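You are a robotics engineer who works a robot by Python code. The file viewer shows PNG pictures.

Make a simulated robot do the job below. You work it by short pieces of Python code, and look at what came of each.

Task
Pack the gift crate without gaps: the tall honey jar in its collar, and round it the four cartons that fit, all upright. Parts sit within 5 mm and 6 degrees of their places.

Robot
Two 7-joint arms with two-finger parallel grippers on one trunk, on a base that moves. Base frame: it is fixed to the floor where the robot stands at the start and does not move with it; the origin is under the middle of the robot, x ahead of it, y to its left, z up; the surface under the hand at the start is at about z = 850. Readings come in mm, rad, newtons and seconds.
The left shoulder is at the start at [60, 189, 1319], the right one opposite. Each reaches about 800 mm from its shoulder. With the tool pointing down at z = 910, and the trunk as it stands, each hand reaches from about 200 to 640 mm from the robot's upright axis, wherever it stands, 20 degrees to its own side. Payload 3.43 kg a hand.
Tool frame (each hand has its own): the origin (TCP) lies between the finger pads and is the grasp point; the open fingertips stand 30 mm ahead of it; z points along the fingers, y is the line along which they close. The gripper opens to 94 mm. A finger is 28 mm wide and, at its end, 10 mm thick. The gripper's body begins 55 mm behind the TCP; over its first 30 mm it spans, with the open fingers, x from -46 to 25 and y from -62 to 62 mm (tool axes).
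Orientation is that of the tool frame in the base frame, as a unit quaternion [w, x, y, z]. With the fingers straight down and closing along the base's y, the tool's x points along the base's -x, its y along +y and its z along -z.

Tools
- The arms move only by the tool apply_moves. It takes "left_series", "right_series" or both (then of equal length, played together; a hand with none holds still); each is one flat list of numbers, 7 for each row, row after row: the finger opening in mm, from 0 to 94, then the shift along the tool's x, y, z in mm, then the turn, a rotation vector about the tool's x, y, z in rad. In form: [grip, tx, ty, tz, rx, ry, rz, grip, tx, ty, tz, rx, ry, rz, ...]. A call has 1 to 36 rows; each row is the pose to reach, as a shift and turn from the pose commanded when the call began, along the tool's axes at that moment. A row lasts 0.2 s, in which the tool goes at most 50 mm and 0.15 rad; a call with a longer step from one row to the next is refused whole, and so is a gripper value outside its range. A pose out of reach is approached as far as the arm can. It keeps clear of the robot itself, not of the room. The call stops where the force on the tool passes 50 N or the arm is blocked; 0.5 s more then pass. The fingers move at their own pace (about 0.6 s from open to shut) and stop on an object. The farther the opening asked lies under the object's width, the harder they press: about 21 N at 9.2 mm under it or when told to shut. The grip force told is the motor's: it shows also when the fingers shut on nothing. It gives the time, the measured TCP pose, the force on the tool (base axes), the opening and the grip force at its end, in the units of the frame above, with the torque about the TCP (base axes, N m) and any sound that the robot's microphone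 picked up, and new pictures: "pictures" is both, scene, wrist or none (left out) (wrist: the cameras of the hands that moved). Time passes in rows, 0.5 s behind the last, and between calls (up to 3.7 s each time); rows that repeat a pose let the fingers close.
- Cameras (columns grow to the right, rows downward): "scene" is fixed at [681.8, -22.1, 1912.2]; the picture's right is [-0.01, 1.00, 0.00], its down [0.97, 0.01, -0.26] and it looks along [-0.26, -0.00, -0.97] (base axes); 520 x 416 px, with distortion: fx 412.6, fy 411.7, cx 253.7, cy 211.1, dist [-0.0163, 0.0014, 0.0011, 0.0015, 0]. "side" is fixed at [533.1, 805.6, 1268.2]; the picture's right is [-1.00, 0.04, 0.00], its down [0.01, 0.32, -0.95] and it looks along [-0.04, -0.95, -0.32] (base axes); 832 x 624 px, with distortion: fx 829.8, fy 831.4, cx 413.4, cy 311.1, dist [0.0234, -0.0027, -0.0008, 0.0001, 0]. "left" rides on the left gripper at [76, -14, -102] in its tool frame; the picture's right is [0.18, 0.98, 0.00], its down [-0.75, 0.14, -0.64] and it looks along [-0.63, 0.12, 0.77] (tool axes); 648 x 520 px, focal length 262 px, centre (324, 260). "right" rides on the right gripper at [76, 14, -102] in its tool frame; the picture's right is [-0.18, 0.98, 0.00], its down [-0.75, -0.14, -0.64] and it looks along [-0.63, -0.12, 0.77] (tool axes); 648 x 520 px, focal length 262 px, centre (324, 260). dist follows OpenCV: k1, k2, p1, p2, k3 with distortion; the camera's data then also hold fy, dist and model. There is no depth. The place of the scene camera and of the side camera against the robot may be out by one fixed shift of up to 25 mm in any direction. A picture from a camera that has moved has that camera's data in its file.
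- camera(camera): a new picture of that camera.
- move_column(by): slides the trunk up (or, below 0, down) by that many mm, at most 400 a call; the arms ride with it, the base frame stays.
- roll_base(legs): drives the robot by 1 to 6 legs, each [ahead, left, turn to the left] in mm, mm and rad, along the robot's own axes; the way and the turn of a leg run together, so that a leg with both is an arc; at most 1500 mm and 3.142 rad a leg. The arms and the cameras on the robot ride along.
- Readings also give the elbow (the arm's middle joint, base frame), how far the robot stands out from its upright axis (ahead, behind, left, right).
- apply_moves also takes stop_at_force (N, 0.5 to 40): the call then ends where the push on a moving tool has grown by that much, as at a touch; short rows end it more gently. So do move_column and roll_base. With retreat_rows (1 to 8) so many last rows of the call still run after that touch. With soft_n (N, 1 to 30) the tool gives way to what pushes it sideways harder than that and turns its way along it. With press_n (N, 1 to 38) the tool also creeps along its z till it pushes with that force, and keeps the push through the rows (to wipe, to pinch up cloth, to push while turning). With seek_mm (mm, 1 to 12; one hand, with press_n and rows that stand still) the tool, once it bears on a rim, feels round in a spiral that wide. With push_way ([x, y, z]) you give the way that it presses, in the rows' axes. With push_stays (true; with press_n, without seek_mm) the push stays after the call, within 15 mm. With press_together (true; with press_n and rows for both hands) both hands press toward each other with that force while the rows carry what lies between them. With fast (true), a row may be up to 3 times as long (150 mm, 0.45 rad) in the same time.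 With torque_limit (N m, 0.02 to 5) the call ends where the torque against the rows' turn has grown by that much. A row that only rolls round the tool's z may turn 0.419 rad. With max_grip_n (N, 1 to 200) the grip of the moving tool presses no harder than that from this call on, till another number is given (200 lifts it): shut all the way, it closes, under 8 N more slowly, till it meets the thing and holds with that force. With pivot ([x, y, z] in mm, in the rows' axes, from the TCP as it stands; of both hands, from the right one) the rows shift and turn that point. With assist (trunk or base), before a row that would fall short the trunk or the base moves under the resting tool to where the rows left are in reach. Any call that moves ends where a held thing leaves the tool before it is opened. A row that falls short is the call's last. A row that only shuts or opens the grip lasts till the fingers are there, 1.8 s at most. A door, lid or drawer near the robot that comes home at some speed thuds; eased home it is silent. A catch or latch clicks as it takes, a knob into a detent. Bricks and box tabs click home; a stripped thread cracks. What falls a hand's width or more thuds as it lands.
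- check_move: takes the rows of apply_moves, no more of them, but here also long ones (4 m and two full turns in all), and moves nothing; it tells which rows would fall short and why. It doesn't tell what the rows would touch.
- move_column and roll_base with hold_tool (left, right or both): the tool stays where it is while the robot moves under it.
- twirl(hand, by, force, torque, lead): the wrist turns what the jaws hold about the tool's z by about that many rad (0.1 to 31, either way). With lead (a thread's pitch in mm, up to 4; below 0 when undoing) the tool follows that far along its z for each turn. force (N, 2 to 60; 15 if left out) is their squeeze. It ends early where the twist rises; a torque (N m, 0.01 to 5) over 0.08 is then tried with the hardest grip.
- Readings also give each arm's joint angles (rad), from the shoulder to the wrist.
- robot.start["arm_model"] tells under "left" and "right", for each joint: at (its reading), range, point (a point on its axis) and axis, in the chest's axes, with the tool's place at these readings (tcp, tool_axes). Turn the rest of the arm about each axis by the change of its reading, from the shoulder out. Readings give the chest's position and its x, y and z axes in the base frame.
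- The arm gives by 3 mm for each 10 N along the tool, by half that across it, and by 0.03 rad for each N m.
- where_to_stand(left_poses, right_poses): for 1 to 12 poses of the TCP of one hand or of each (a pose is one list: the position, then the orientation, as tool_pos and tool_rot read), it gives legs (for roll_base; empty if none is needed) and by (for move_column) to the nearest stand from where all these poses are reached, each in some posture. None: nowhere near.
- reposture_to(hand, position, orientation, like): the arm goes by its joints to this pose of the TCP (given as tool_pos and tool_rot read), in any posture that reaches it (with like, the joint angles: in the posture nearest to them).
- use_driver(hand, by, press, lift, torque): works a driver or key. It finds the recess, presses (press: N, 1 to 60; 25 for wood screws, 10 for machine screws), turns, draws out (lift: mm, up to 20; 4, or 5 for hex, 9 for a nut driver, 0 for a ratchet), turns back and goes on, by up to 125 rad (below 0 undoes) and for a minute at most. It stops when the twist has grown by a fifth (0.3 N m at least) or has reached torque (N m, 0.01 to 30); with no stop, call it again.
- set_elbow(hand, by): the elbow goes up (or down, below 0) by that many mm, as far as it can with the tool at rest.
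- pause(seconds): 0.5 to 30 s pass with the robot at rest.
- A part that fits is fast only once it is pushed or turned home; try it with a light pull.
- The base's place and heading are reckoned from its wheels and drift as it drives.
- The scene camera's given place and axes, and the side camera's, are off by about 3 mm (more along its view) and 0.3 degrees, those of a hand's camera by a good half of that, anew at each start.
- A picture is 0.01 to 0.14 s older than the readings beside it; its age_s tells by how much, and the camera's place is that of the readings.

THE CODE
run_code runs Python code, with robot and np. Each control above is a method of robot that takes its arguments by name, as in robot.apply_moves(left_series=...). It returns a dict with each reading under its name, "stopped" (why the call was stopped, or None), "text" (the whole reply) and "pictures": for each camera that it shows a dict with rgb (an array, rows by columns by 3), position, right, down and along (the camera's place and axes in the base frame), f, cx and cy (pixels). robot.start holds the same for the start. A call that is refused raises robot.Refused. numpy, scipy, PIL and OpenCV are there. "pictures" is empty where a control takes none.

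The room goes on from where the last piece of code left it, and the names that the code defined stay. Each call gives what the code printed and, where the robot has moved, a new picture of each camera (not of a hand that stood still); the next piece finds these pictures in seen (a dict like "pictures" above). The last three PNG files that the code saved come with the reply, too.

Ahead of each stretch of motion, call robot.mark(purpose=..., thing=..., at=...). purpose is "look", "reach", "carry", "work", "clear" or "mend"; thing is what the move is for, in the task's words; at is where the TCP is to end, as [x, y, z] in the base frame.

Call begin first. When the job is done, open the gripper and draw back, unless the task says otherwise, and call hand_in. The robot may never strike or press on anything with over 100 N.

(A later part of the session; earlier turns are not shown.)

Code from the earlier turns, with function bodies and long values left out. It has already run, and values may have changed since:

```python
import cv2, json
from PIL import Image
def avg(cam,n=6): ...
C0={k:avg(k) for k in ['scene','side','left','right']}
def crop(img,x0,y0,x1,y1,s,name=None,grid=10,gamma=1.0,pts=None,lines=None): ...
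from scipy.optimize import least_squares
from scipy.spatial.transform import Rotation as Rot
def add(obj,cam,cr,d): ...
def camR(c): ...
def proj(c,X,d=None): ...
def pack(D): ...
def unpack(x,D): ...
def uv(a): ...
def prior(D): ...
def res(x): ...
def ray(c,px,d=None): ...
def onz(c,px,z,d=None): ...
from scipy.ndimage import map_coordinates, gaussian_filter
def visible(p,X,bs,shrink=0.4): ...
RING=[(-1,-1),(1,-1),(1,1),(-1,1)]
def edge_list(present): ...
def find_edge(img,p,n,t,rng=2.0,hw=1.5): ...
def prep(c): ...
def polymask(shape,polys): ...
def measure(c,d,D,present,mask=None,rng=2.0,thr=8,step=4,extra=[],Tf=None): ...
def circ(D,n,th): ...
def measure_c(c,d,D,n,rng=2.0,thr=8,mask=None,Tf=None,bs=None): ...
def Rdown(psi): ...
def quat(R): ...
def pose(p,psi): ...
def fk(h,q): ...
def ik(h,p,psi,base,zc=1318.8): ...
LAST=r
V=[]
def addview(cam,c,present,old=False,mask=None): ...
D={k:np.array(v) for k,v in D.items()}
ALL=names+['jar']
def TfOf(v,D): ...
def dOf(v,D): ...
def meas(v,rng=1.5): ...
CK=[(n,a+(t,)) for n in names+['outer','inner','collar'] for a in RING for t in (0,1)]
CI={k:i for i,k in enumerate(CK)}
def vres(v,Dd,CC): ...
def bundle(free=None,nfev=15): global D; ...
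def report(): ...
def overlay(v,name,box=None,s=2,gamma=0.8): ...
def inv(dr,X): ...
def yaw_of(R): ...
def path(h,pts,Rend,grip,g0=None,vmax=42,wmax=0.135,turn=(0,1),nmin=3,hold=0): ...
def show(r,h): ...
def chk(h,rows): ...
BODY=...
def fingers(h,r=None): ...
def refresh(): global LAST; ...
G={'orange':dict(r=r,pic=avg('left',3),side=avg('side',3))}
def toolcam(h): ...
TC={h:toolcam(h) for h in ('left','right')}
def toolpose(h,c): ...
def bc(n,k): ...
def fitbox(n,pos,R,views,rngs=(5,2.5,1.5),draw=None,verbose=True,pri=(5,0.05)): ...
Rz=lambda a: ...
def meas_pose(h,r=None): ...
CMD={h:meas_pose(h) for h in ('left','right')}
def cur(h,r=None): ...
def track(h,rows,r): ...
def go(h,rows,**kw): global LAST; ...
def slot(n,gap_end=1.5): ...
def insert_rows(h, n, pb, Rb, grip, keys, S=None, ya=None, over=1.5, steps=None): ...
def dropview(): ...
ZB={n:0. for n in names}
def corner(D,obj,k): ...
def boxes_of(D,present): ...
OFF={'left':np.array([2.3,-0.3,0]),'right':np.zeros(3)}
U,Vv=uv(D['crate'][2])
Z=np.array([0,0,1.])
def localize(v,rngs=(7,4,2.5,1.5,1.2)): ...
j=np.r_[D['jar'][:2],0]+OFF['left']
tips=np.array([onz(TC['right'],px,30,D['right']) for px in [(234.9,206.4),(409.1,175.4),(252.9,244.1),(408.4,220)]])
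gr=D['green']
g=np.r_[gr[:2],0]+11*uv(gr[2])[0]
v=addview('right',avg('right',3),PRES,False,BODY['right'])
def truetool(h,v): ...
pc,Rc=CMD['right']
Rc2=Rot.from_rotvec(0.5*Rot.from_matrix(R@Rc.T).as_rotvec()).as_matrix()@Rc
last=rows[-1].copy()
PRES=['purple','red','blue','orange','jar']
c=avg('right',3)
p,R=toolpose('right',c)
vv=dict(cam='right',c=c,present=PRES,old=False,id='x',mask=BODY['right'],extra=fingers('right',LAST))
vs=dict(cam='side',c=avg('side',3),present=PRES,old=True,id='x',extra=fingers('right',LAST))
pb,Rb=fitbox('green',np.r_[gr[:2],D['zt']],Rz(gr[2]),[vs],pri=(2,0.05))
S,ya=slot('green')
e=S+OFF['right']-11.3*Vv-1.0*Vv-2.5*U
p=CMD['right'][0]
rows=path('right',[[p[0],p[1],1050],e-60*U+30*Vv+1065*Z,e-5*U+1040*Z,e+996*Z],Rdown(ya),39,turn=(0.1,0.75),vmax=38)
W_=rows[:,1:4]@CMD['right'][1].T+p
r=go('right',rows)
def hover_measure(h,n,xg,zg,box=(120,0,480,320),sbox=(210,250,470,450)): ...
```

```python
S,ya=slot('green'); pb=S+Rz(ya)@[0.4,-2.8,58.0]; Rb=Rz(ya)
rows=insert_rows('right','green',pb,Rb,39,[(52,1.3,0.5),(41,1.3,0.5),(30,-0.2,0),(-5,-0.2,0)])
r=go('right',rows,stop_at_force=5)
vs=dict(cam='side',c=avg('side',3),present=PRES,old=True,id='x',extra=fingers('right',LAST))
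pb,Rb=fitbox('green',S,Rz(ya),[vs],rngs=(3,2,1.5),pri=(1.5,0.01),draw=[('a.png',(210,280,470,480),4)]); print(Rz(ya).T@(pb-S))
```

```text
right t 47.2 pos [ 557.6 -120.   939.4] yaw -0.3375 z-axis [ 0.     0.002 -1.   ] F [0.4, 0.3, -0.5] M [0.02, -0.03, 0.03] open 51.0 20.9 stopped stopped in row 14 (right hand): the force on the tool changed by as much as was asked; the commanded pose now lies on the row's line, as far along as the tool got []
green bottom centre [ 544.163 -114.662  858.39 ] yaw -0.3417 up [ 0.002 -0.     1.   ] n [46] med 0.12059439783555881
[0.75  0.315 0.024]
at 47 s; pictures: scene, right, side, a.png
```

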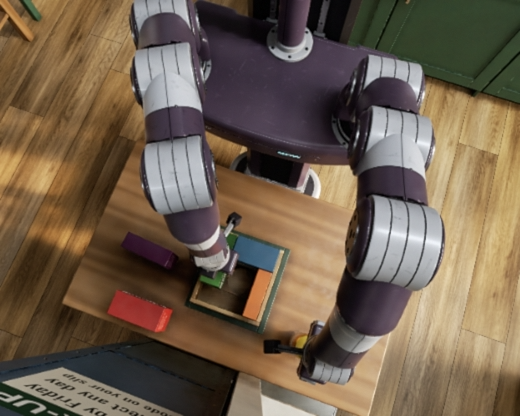

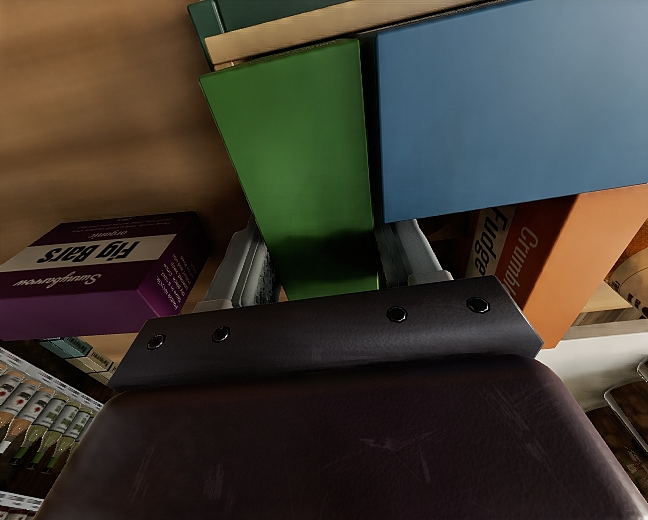

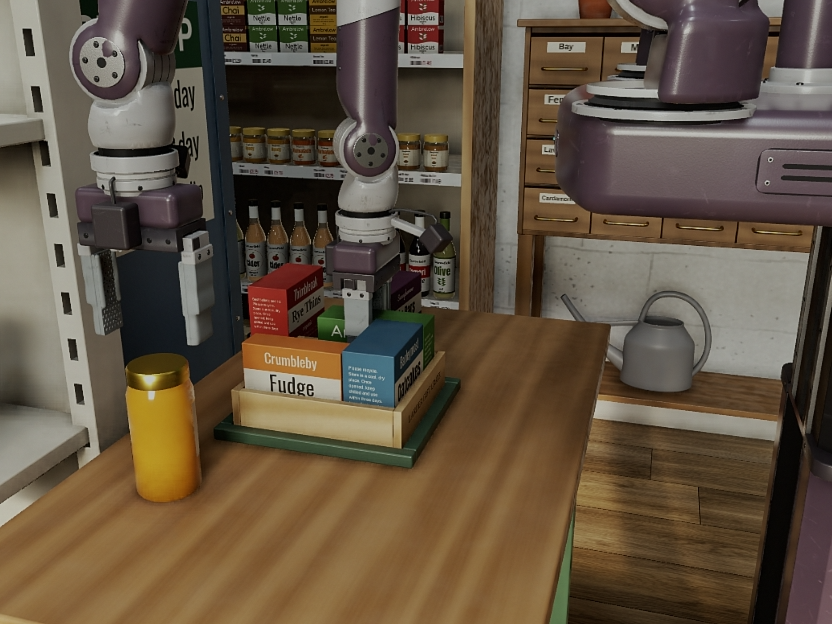

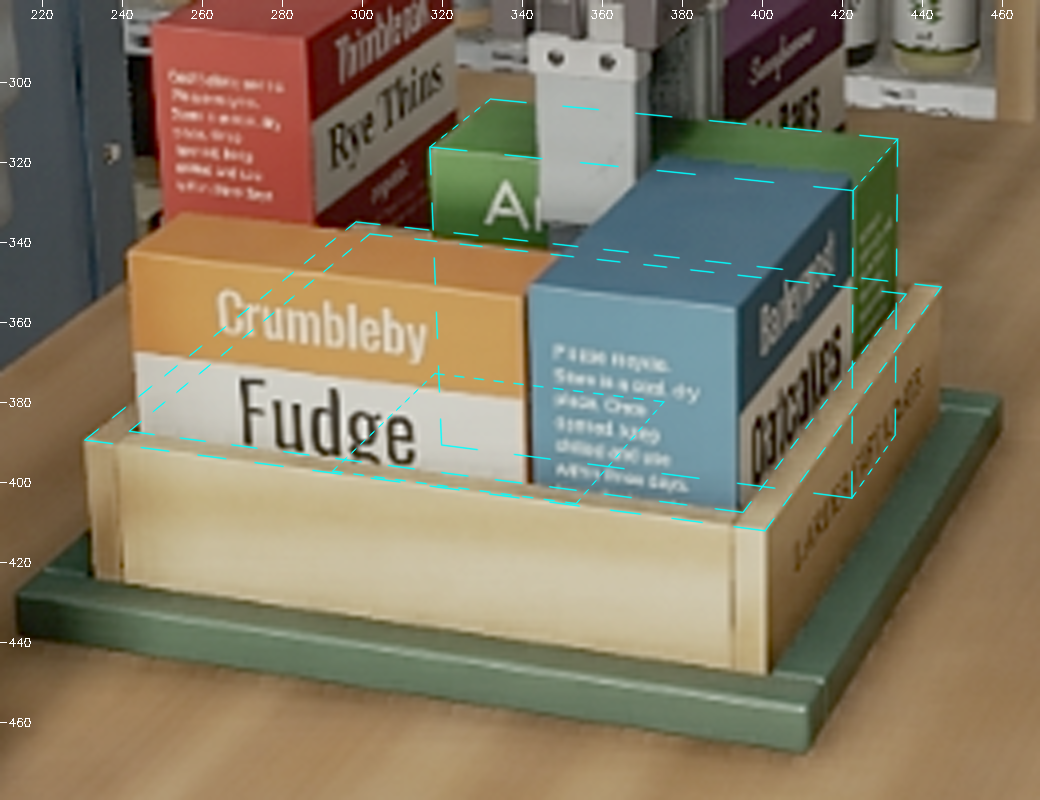

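```python
D['green'][:3]=[544.1,-114.7,-0.340]; ZB['green']=1
p=CMD['right'][0]; pu=D['purple']; g=np.r_[pu[:2],0]+7*uv(pu[2])[0]+OFF['right']*[1,1,0]
rows=path('right',[[p[0],p[1],995],[p[0],p[1],1040],g+1040*Z,g+980*Z,g+930*Z],Rdown(pu[2]),72,turn=(0.16,0.78),vmax=38,wmax=0.147)
W_=rows[:,1:4]@CMD['right'][1].T+p; print(len(rows),np.c_[W_,rows[:,6]].round(1).tolist()); chk('right',rows)
robot.mark(purpose='clear',thing='green Herb Tea carton',at=[float(x) for x in p])
robot.apply_moves(right_series=[72,0,0,0,0,0,0])
robot.mark(purpose='reach',thing='purple Fig Bars carton',at=[float(g[0]),float(g[1]),930.])
last=rows[-1].copy(); last[0]=32
r=go('right',np.r_[rows,[last]])
PRES=['green','red','blue','orange','jar']
c=avg('right',3); p,R=toolpose('right',c); print(p,yaw_of(R),R[:,2],CMD['right'][0]); GP=c
vv=dict(cam='right',c=c,present=PRES,old=False,id='x',mask=BODY['right'],extra=fingers('right',LAST))
vs=dict(cam='side',c=avg('side',3),present=PRES,old=True,id='x',extra=fingers('right',LAST))
pb,Rb=fitbox('purple',p+R@[7,0,80],Rz(pu[2]),[vv],rngs=(8,5,2.5,1.5),draw=[('a.png',(160,0,460,320),3)]); print('in tool',R.T@(pb-p),R.T@Rb[:,2])
pb,Rb=fitbox('purple',np.r_[pu[:2],D['zt']],Rz(pu[2]),[vs],pri=(2,0.02))
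```

```text
27 [[557.6, -120.0, 940.6, -0.0], [557.6, -120.0, 944.1, -0.0], [557.6, -120.0, 950.0, -0.0], [557.6, -120.0, 958.2, -0.0], [557.6, -120.0, 968.7, -0.0], [557.6, -120.0, 981.6, -0.0], [557.6, -120.0, 996.9, -0.0], [557.6, -120.0, 1014.2, -0.0], [556.2, -127.5, 1029.1, -0.2], [553.2, -143.7, 1035.2, -0.3], [550.1, -160.9, 1038.1, -0.5], [546.8, -178.3, 1039.5, -0.6], [543.6, -195.8, 1040.0, -0.8], [540.4, -213.2, 1039.8, -0.9], [537.2, -230.6, 1038.8, -1.0], [534.0, -247.9, 1036.4, -1.2], [530.9, -264.6, 1031.6, -1.3], [528.3, -278.9, 1021.7, -1.5], [527.6, -282.8, 1004.8, -1.5], [527.6, -282.8, 987.5, -1.5], [527.6, -282.8, 972.2, -1.5], [527.6, -282.8, 959.3, -1.5], [527.6, -282.8, 948.8, -1.5], [527.6, -282.8, 940.6, -1.5], [527.6, -282.8, 934.7, -1.5], [527.6, -282.8, 931.2, -1.5], [527.6, -282.8, 930.0, -1.5]]
every row is in reach
right t 53.9 pos [ 526.9 -283.6  932.1] yaw 1.1505 z-axis [ 0.  0. -1.] F [0.8, -0.9, -0.4] M [0.06, -0.03, -0.02] open 44.2 21.0 stopped None []
[ 525.359 -284.72   931.244] 1.1513644120961493 [ 0.001 -0.001 -1.   ] [ 527.389 -283.009  930.63 ]
purple bottom centre [ 523.042 -292.119  849.853] yaw 1.1525 up [-0.009  0.008  1.   ] n [95] med 0.09401755891059299
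in tool [ 7.671 -0.799 81.395] [-0.003  0.011 -1.   ]
purple bottom centre [ 521.341 -287.989  850.82 ] yaw 1.1515 up [-0.009 -0.005  1.   ] n [30] med 0.15026177109946384
at 54 s; pictures: scene, right, side, a.png
```

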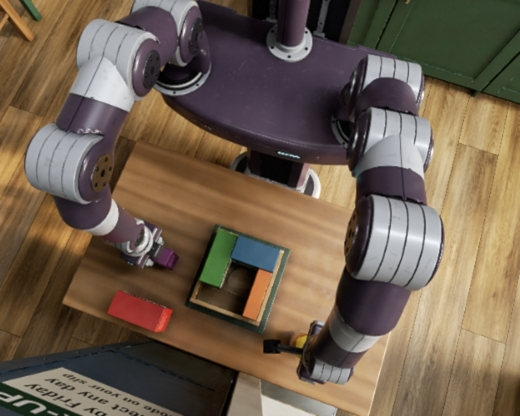

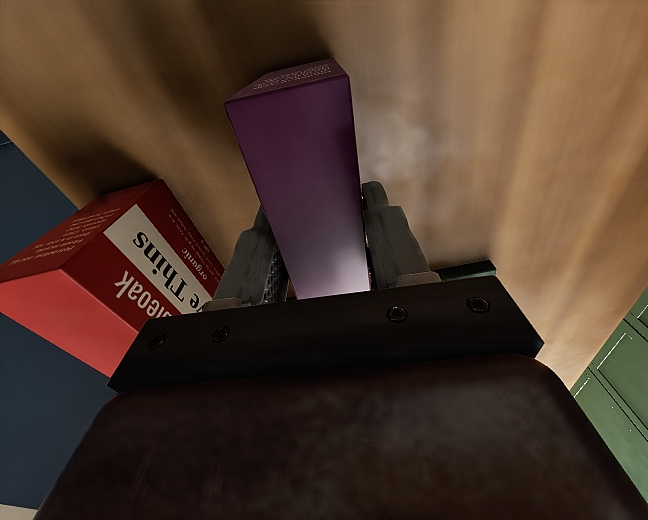

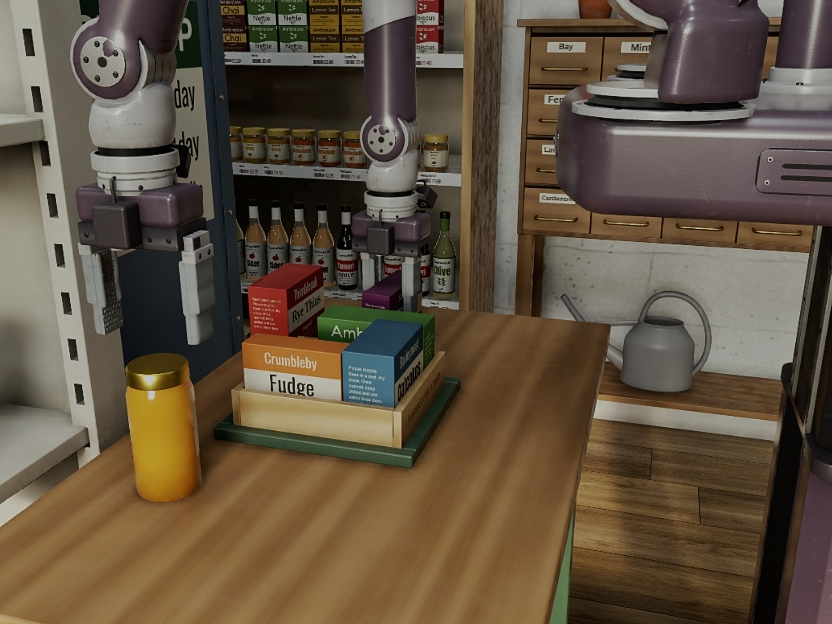

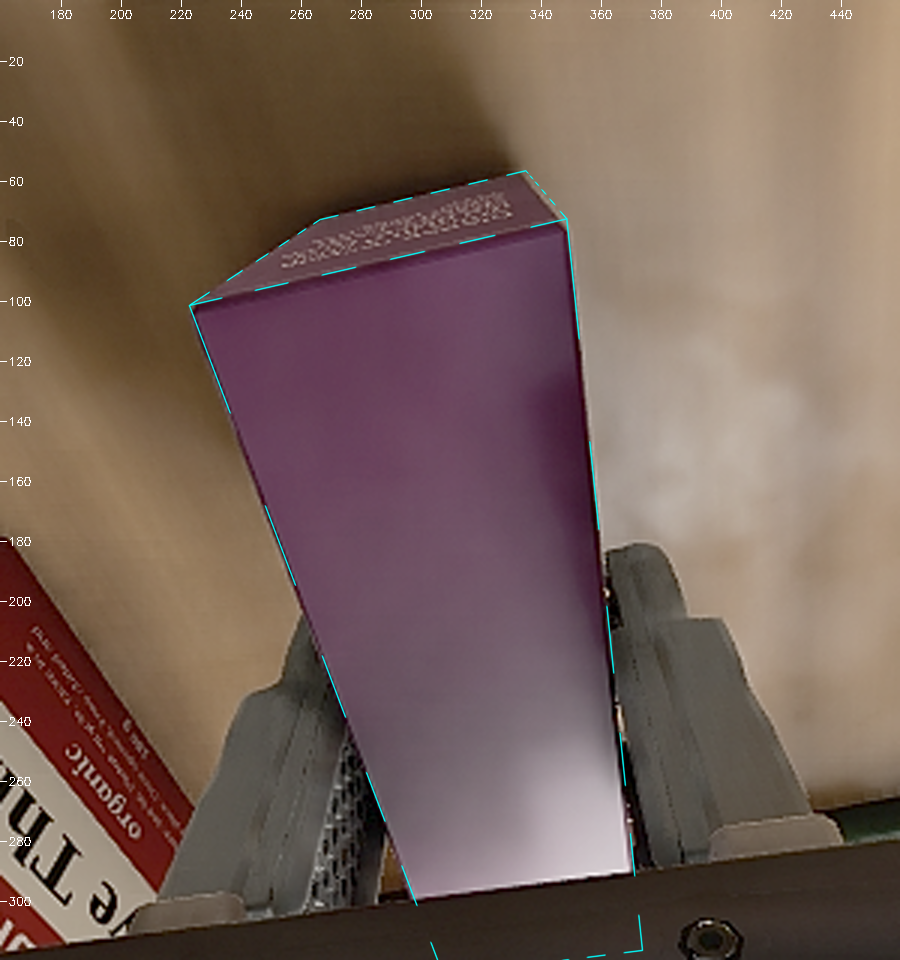

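```python
OFF['right']=np.array([3.3,-2.0,0])
S,ya=slot('purple'); e=S+OFF['right']+7.7*U-4*U-4.5*Vv; e[2]=0
p=CMD['right'][0]
rows=path('right',[[p[0],p[1],1035],e-70*U-8*Vv+1058*Z,e-4*U-4*Vv+1040*Z,e+999*Z],Rdown(ya),32,turn=(0.1,0.75),vmax=38)
W_=rows[:,1:4]@CMD['right'][1].T+p; print(np.c_[(W_-S)@U,(W_-S)@Vv,W_].round(0).tolist()); chk('right',rows)
robot.mark(purpose='carry',thing='purple Fig Bars carton',at=[float(S[0]+5),float(S[1]+5),939.])
r=go('right',rows)
out=hover_measure('right','purple',7.7,80.5)
```

```text
[[-199.0, 45.0, 527.0, -283.0, 936.0], [-199.0, 45.0, 528.0, -282.0, 953.0], [-195.0, 43.0, 531.0, -279.0, 980.0], [-182.0, 37.0, 541.0, -269.0, 1014.0], [-157.0, 25.0, 560.0, -249.0, 1038.0], [-124.0, 10.0, 585.0, -223.0, 1048.0], [-90.0, -4.0, 610.0, -195.0, 1052.0], [-53.0, -13.0, 631.0, -165.0, 1052.0], [-19.0, -13.0, 642.0, -132.0, 1042.0], [-2.0, -10.0, 645.0, -115.0, 1021.0], [2.0, -9.0, 645.0, -111.0, 1004.0], [3.0, -8.0, 645.0, -110.0, 999.0]]
every row is in reach
right t 56.8 pos [ 643.  -107.8  999.1] yaw 1.2298 z-axis [ 0.004  0.005 -1.   ] F [-0.2, -0.1, -2.6] M [0.0, 0.01, 0.0] open 44.0 20.9 stopped None []
tool by camera [ 641.398 -109.397  998.376] 1.2309822803634967 [ 0.001  0.003 -1.   ]
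localized v11 [ 0.819  3.662 -0.479 -0.008 -0.001  0.005] 247 0.2559713714302523
   off slot (long, across) [-4.103 -4.244 61.695] top [-3.665 -4.165] dyaw 0.0035 up [0.005 0.001 1.   ] in tool [ 7.7  0.  80.5]
purple bottom centre [ 639.162 -114.797  918.918] yaw 1.2296 up [-0.003 -0.001  1.   ] n [54] med 0.21134433868413152
   off slot (long, across) [-3.68  -4.351 60.552] top [-3.848 -4.15 ] dyaw -0.0020 up [-0.002  0.002  1.   ] in tool [ 7.272 -0.108 81.641]
purple bottom centre [ 639.25  -115.255  919.604] yaw 1.2343 up [-0.003  0.009  1.   ] n [87, 55] med 0.18375335698917733
   off slot (long, across) [-4.083 -4.587 61.238] top [-3.393 -4.039] dyaw 0.0027 up [0.008 0.006 1.   ] in tool [ 7.679 -0.343 80.957]
at 57 s; pictures: scene, right, side, c.png, a.png, b.png
```

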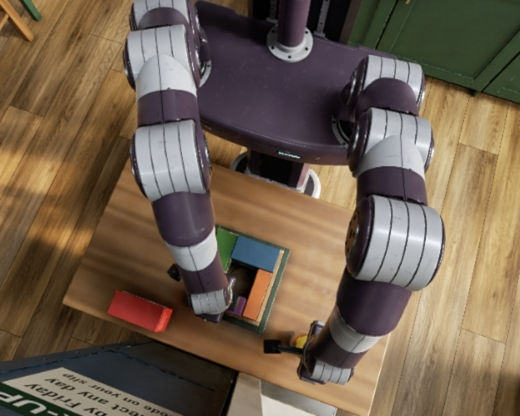

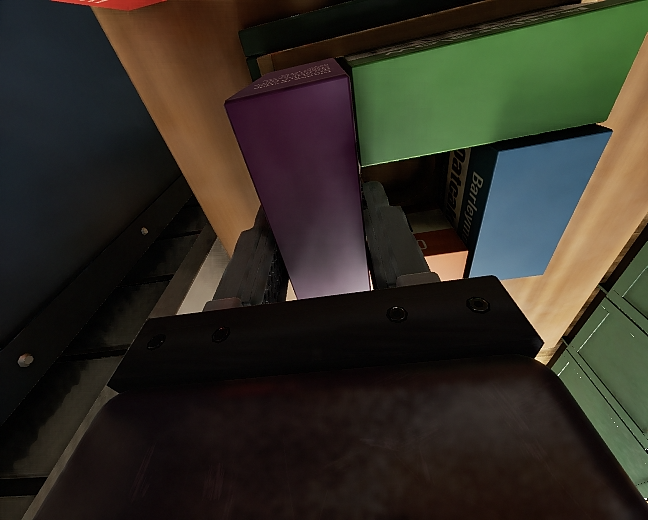

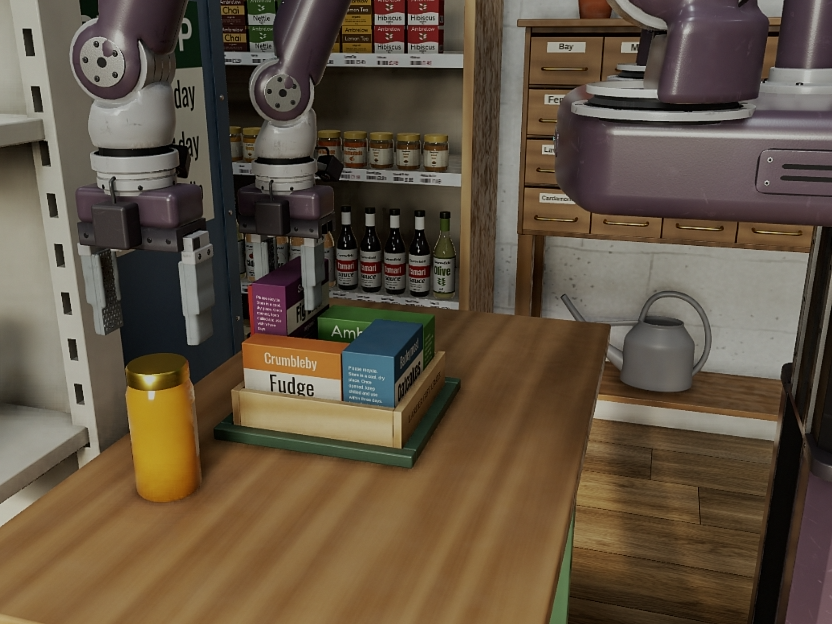

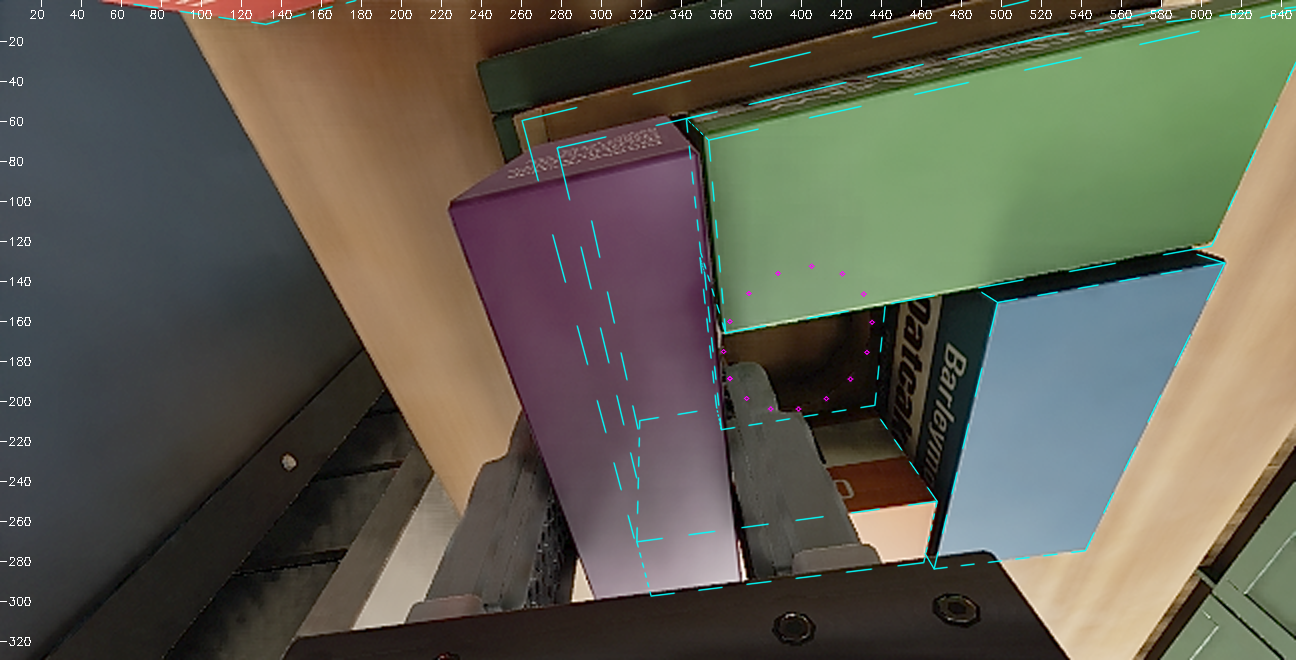

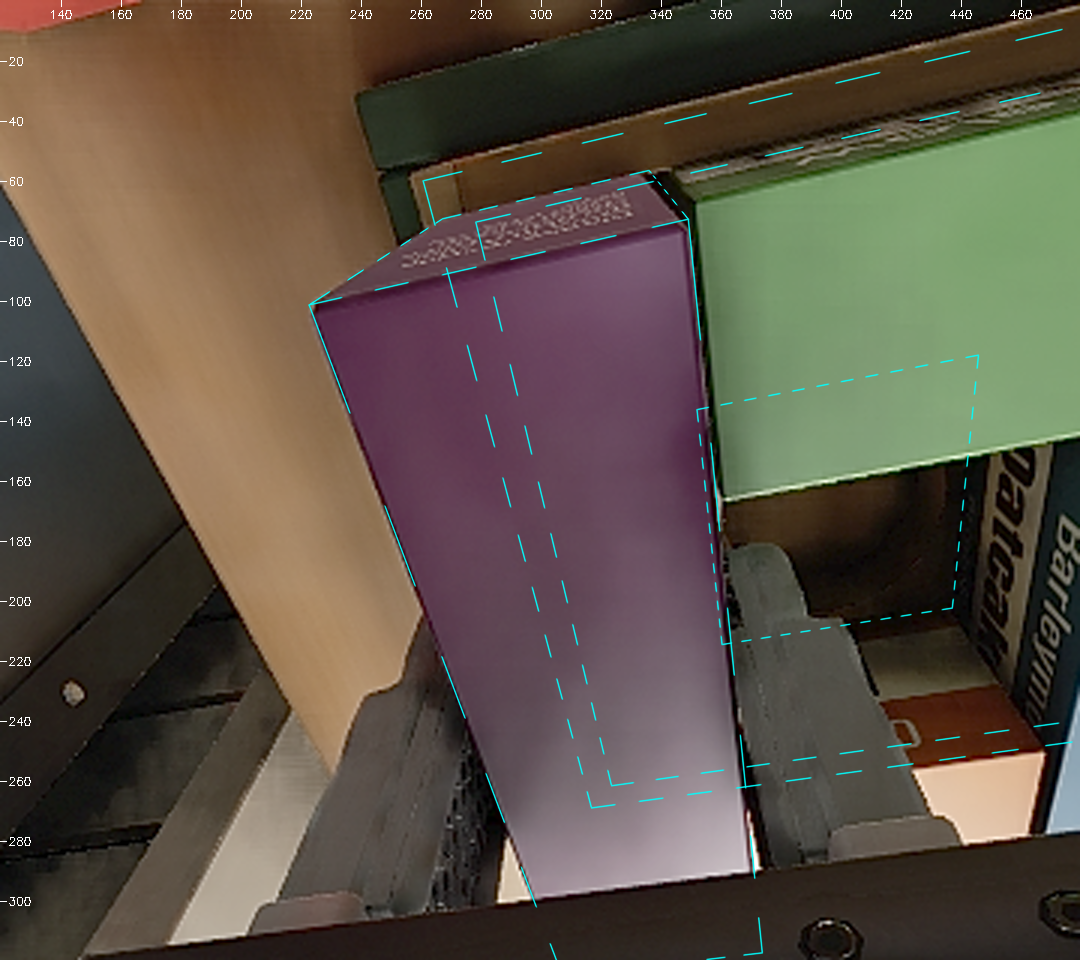

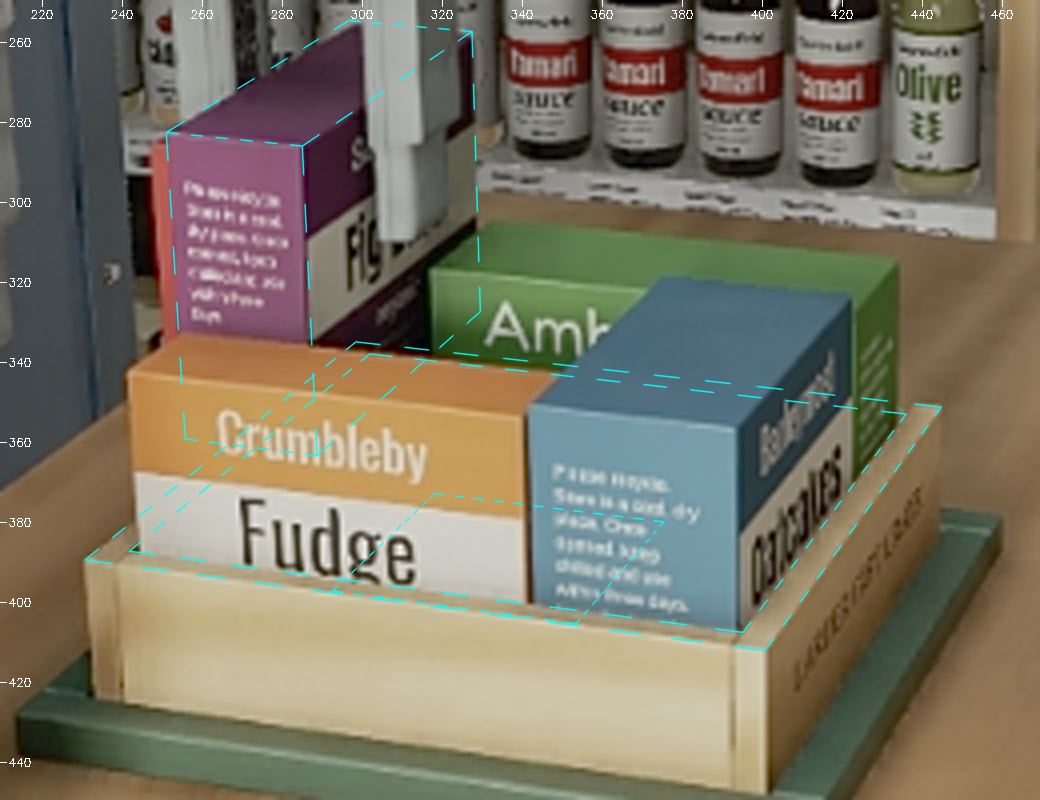

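```python
v=V[-1]
pts=[(corner(D,'outer',(-1,-1,1)),(256.3,57.7)),(corner(D,'green',(1,-1,1)),(351.3,65.5)),(corner(D,'green',(1,1,1)),(360.5,166.5)),(corner(D,'green',(-1,1,1)),(607,120)),(corner(D,'blue',(-1,1,1)),(612,130.5)),(corner(D,'blue',(-1,-1,1)),(498,151)),(corner(D,'orange',(-1,-1,1)),(468,250))]
s=least_squares(lambda x:np.r_[np.concatenate([proj(v['c'],X,D['right']+x)[0]-p for X,p in pts]),0.3*x/([2]*3+[0.005]*3)],D[v['id']],x_scale=[1,1,1,.005,.005,.005]); print(s.x,s.fun[:14])
D[v['id']]=s.x
def meas_lo(v,rng):
    v['M']=measure(v['c'],dOf(v,D),D,v['present'],v['mask'],rng=rng,thr=3.5,extra=v['extra']); v['MC']=[]
    v['ia']=np.concatenate([[CI[(n,ka)]]*len(rows) for n,ka,kb,nn,rows in v['M']]); v['ib']=np.concatenate([[CI[(n,kb)]]*len(rows) for n,ka,kb,nn,rows in v['M']])
    v['nn']=np.concatenate([[nn]*len(rows) for n,ka,kb,nn,rows in v['M']]); v['rows']=np.concatenate([m[4] for m in v['M']])
base={n:D[n].copy() for n in ('green','blue','orange')}; x=np.r_[s.x,np.zeros(9)]
def setx(x):
    Dd=dict(D); Dd[v['id']]=x[:6]
    for i,n in enumerate(base): Dd[n]=base[n]+np.r_[x[6+3*i:9+3*i],0,0,0]
    return Dd
for rng in (2.5,2,1.5):
    meas_lo(v,rng)
    def f(x):
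        Dd=setx(x); r=vres(v,Dd,np.array([corner(Dd,*k) for k in CK]))/(0.35*rng)
        return np.r_[np.sign(r)*np.sqrt(2*np.log1p(r*r/2)),x[:6]/([2.5]*3+[0.005]*3),3*x[6:]/([0.5,0.5,0.007]*3)]
    s=least_squares(f,x,x_scale='jac'); x=s.x; D.update(setx(x))
print(x,np.median(np.abs(s.fun))*0.35*rng)
p,R=truetool('right',v); S,ya=slot('purple'); print(Rz(ya).T@(p+R@[7.68,-0.4,81]-S),yaw_of(R)-ya,Rz(ya).T@R[:,2])
for n in base:
    X=np.array([corner(D,n,a+(1,)) for a in RING])-np.r_[D['crate'][:2],0]; print(n,np.sort(X@U),np.sort(X@Vv))
print('purple slot',(S-np.r_[D['crate'][:2],0])@np.c_[U,Vv],D['purple'][3:5]/2,D['crate'][3:5]/2)
overlay(v,'a.png',(220,0,648,300),3,0.55)
```

```text
[ 1.025  2.489  2.245 -0.006 -0.008  0.   ] [-0.21  -0.382  0.076  1.465 -0.113 -0.867 -0.761  1.089  1.015 -0.806  0.368 -1.138 -0.579  0.458]
[ 1.267  2.539  2.831 -0.01  -0.007 -0.003  0.16  -0.189  0.003  0.263  0.384 -0.002 -0.415 -0.383  0.004] 0.26504330728790604
[-2.969 -2.703 57.735] 0.0014184292184329372 [-0.006  0.009 -1.   ]
green [-76.104 -75.817 -29.956 -29.669] [-43.559 -43.455  83.695  83.799]
blue [-26.372 -26.121  76.907  77.158] [28.767 29.237 84.057 84.527]
orange [44.329 44.546 75.965 76.182] [-84.062 -84.     26.942  27.004]
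purple slot [-17.541 -64.992] [59.238 19.869] [78.279 86.165]
at 57 s; pictures: a.png
```

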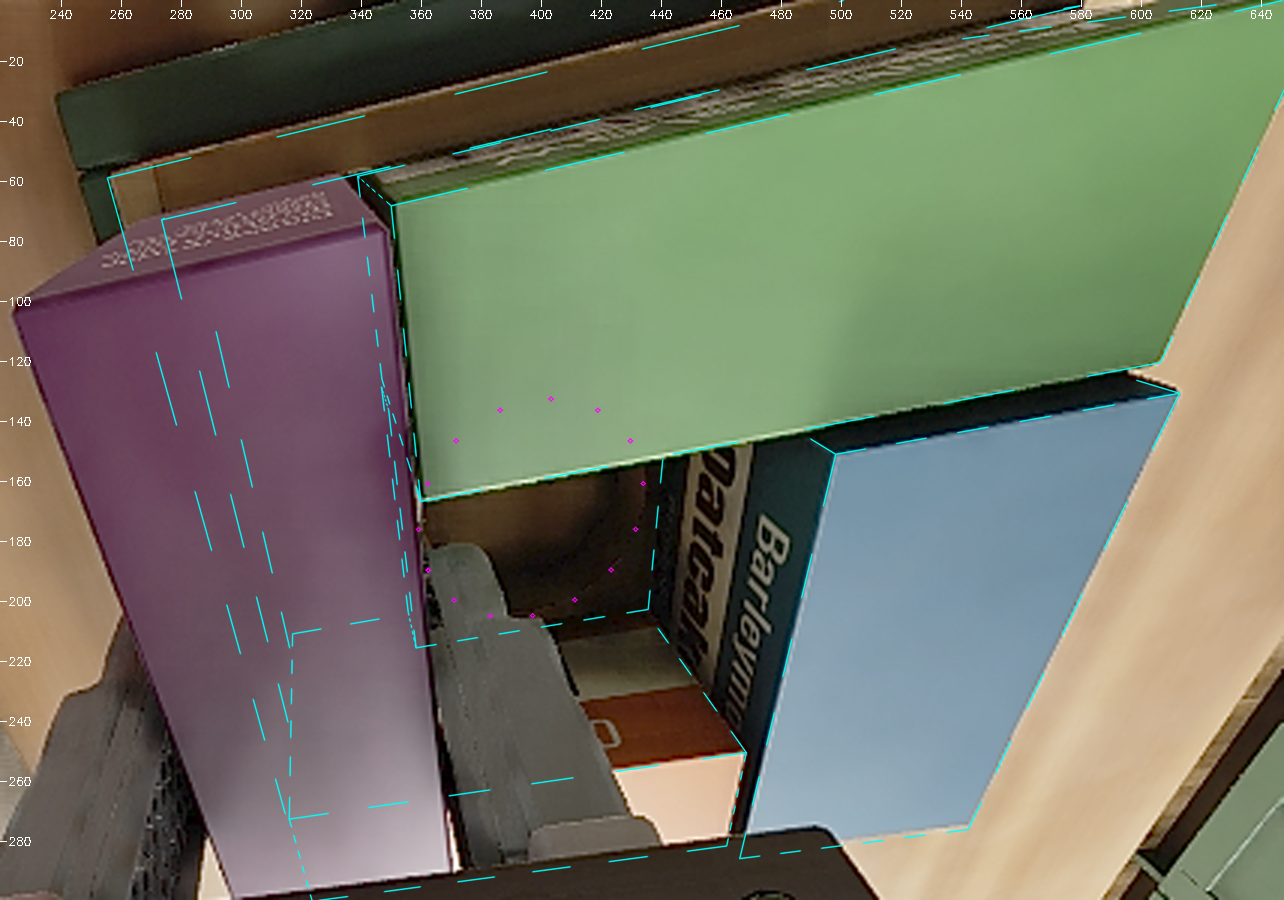

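```python
sd=avg('side',6); sc=avg('scene',6)
def shift(a,b,box):
    x0,y0,x1,y1=box; A=cv2.cvtColor(a,cv2.COLOR_RGB2GRAY).astype(np.float32); B_=cv2.cvtColor(b,cv2.COLOR_RGB2GRAY).astype(np.float32)
    hp=lambda I:(lambda L:gaussian_filter(L,0.7)-gaussian_filter(L,2.5))(np.log(I+10))
    w=np.eye(2,3,dtype=np.float32); w[:,2]=[x0,y0]
    cc,w=cv2.findTransformECC(hp(A)[y0:y1,x0:x1].copy(),hp(B_),w,cv2.MOTION_TRANSLATION,(3,100,1e-6),None,1); return round(cc,2),w[:,2]-[x0,y0]
for nm,box in [('crate near corner',(388,408,408,445)),('crate left corner',(226,388,246,422)),('frame corner',(400,450,425,472)),('frame left',(208,422,228,442)),('far corner',(436,347,450,375)),('jar',(120,345,200,440))]: print(nm,shift(C0['side']['rgb'],sd['rgb'],box))
crop(v['c']['rgb'],230,20,380,110,8,'a.png',10,0.45)
a=crop(C0['side']['rgb'],205,375,265,445,8,None,10,0.7); b=crop(sd['rgb'],205,375,265,445,8,None,10,0.7); Image.fromarray(np.hstack([a,b])).save('b.png')
crop(sd['rgb'],235,250,345,350,9,'c.png',10,0.7);
```

```text
crate near corner (0.98, array([-0.034,  0.226]))
crate left corner (0.95, array([-0.013,  0.149]))
frame corner (0.77, array([0.378, 0.356]))
frame left (0.91, array([-0.008,  0.107]))
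far corner (0.83, array([ 0.488, -0.057]))
jar (0.92, array([ 0.041, -0.008]))
at 57 s; pictures: a.png, b.png, c.png
```

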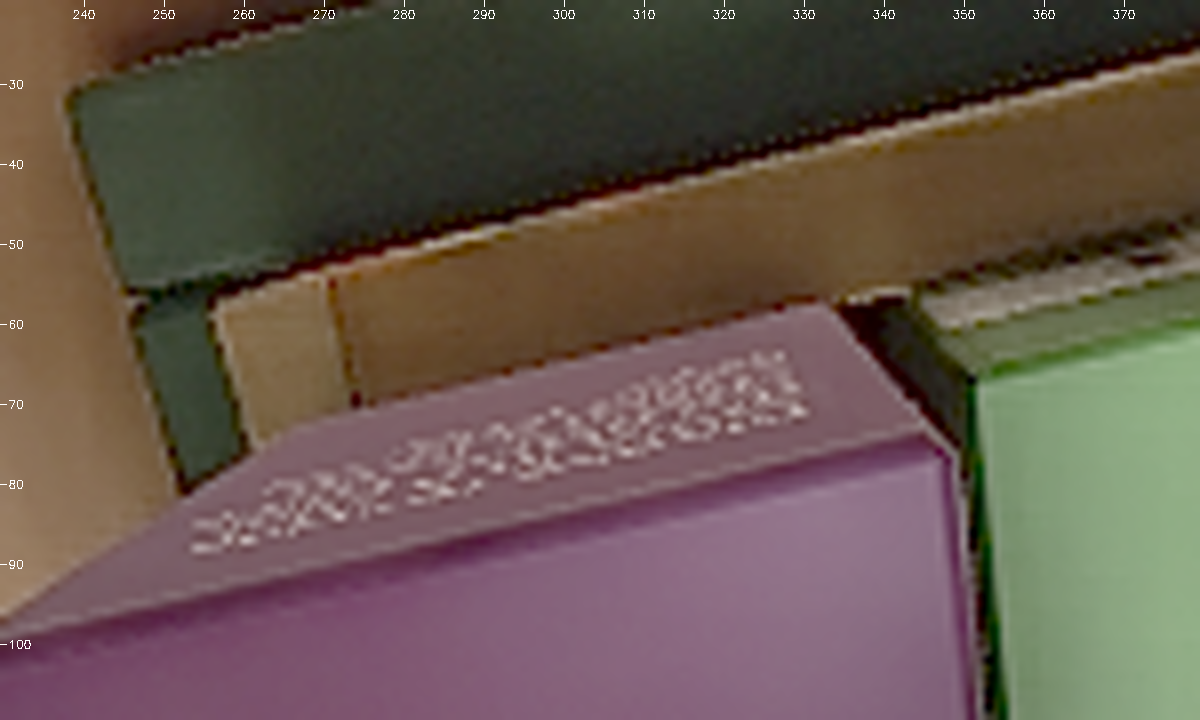

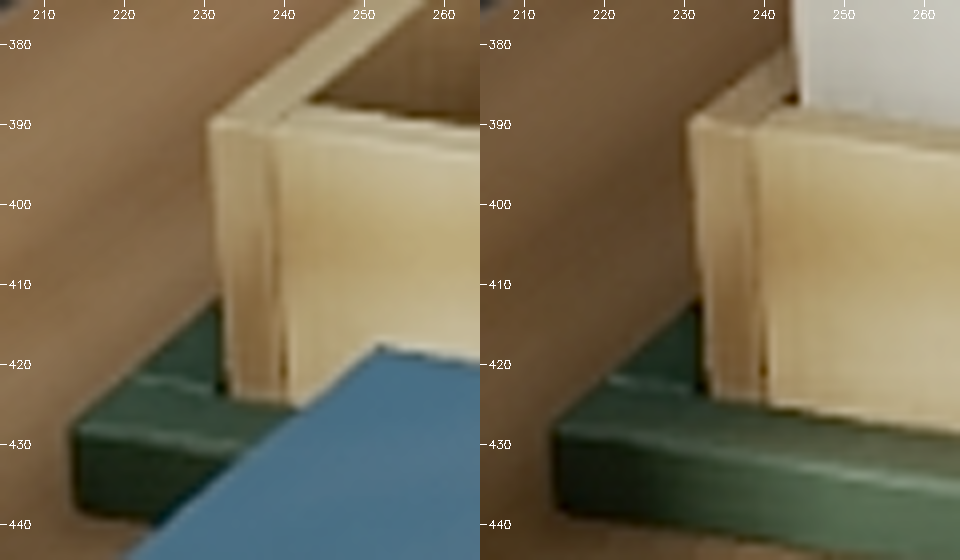

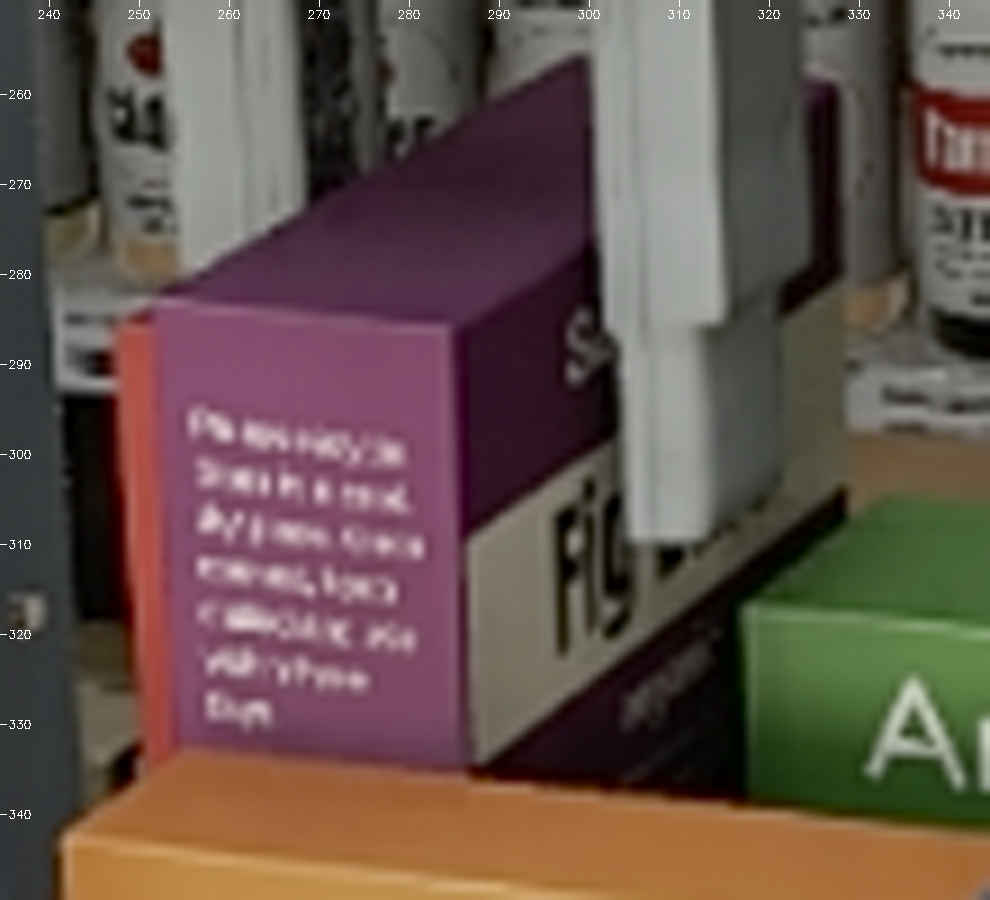

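```python
S,ya=slot('purple'); pb=S+Rz(ya)@[-3.4,-3.7,60.3]; Rb=Rz(ya+0.001)@Rot.from_rotvec([-0.002,0.002,0]).as_matrix()
rows=insert_rows('right','purple',pb,Rb,32,[(52,0.5,0),(41,0.5,0),(30,0.3,-0.1),(-5,0.3,-0.1)])
r=go('right',rows,stop_at_force=5)
vs=dict(cam='side',c=avg('side',3),present=PRES,old=True,id='x',extra=fingers('right',LAST))
pb,Rb=fitbox('purple',S,Rz(ya),[vs],rngs=(3,2,1.5),pri=(1.5,0.01),draw=[('a.png',(210,280,470,480),4)]); print(Rz(ya).T@(pb-S))
```

```text
right t 60.6 pos [ 643.2 -106.2  938.4] yaw 1.2298 z-axis [-0.003  0.    -1.   ] F [-0.4, -0.4, -2.3] M [0.04, 0.05, 0.01] open 44.0 20.5 stopped stopped in row 15 (right hand): the force on the tool changed by as much as was asked; the commanded pose now lies on the row's line, as far along as the tool got []
purple bottom centre [ 636.594 -109.989  858.777] yaw 1.2311 up [ 0.001 -0.001  1.   ] n [14] med 0.07912406500006298
[-0.    -0.329  0.411]
at 61 s; pictures: scene, right, side, a.png
```

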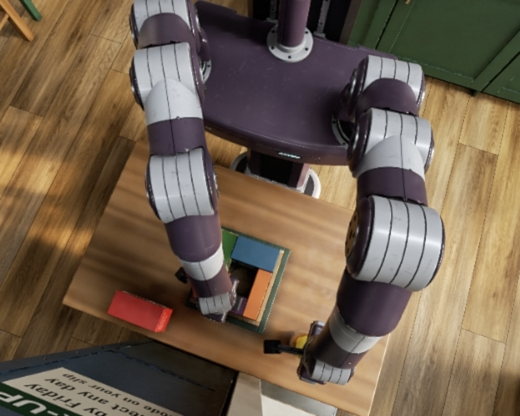

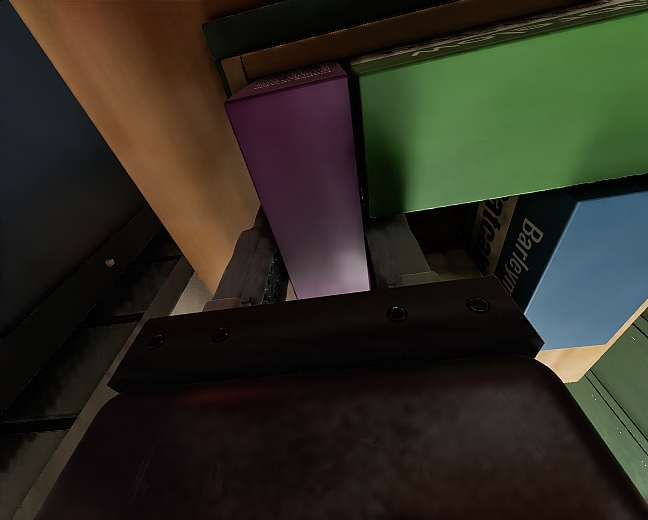

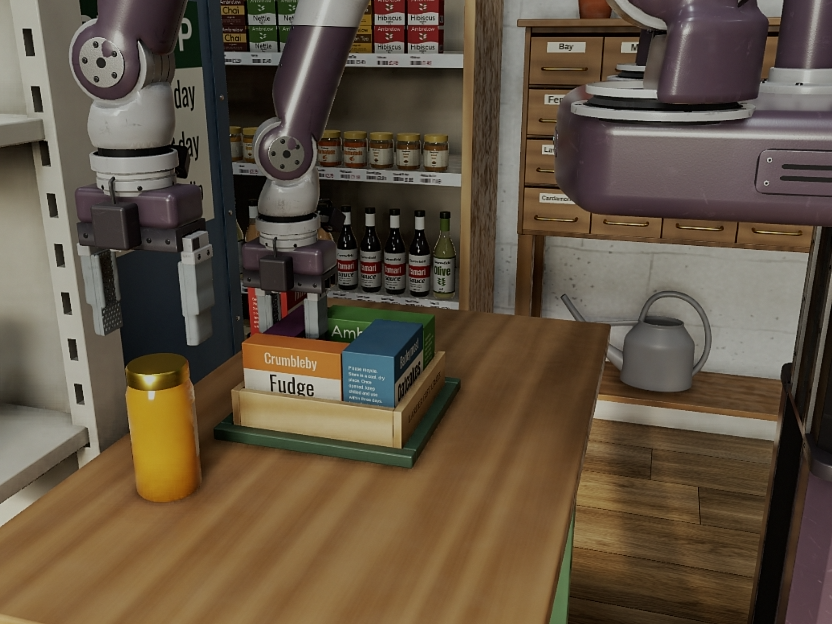

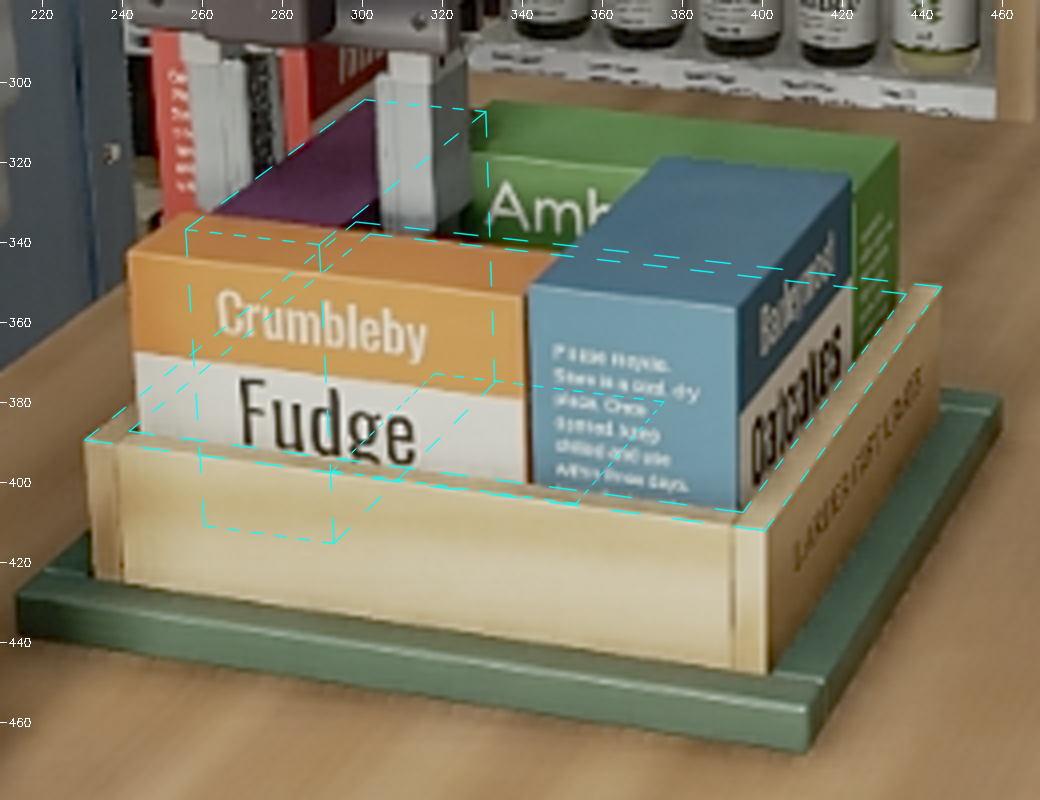

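```python
D['purple'][:3]=[636.6,-110.0,1.231]; ZB['purple']=1
p,R=CMD['right']
rows=path('right',[[p[0],p[1],1000],[p[0],p[1],1060],[505,-270,1095]],R,68,vmax=42)
rows=np.r_[[[68,0,0,0,0,0,0]],rows]; chk('right',rows)
robot.mark(purpose='clear',thing='purple Fig Bars carton',at=[505,-270,1095])
r=go('right',rows); show(r,'left'); print(CMD['left'])
PRES=list(ALL)
sd=avg('side',6); sc=avg('scene',6); cl=avg('left',4)
crop(sd['rgb'],110,340,220,510,6,'a.png',10,0.8)
crop(cl['rgb'],260,90,390,240,6,'b.png',10,0.8)
overlay(dict(cam='scene',c=sc,present=PRES,old=True,id='x'),'c.png',(175,205,330,370),6)
```

```text
every row is in reach
right t 63.7 pos [ 501.8 -268.3 1094.3] yaw 1.2326 z-axis [ 0.     0.003 -1.   ] F [0.3, 0.3, -0.1] M [0.04, 0.01, 0.0] open 68.0 0.0 stopped None []
left t 63.7 pos [ 745.2   83.3 1035.5] yaw 1.2398 z-axis [-0.001  0.002 -1.   ] F [-0.9, 0.3, 0.5] M [-0.01, 0.03, 0.01] open 81.8 0.0 stopped None []
(array([ 746.536,   82.39 , 1035.45 ]), array([[-0.331, -0.943, -0.   ],
       [-0.943,  0.331,  0.   ],
       [-0.   ,  0.   , -1.   ]]))
at 64 s; pictures: scene, right, side, a.png, b.png, c.png
```

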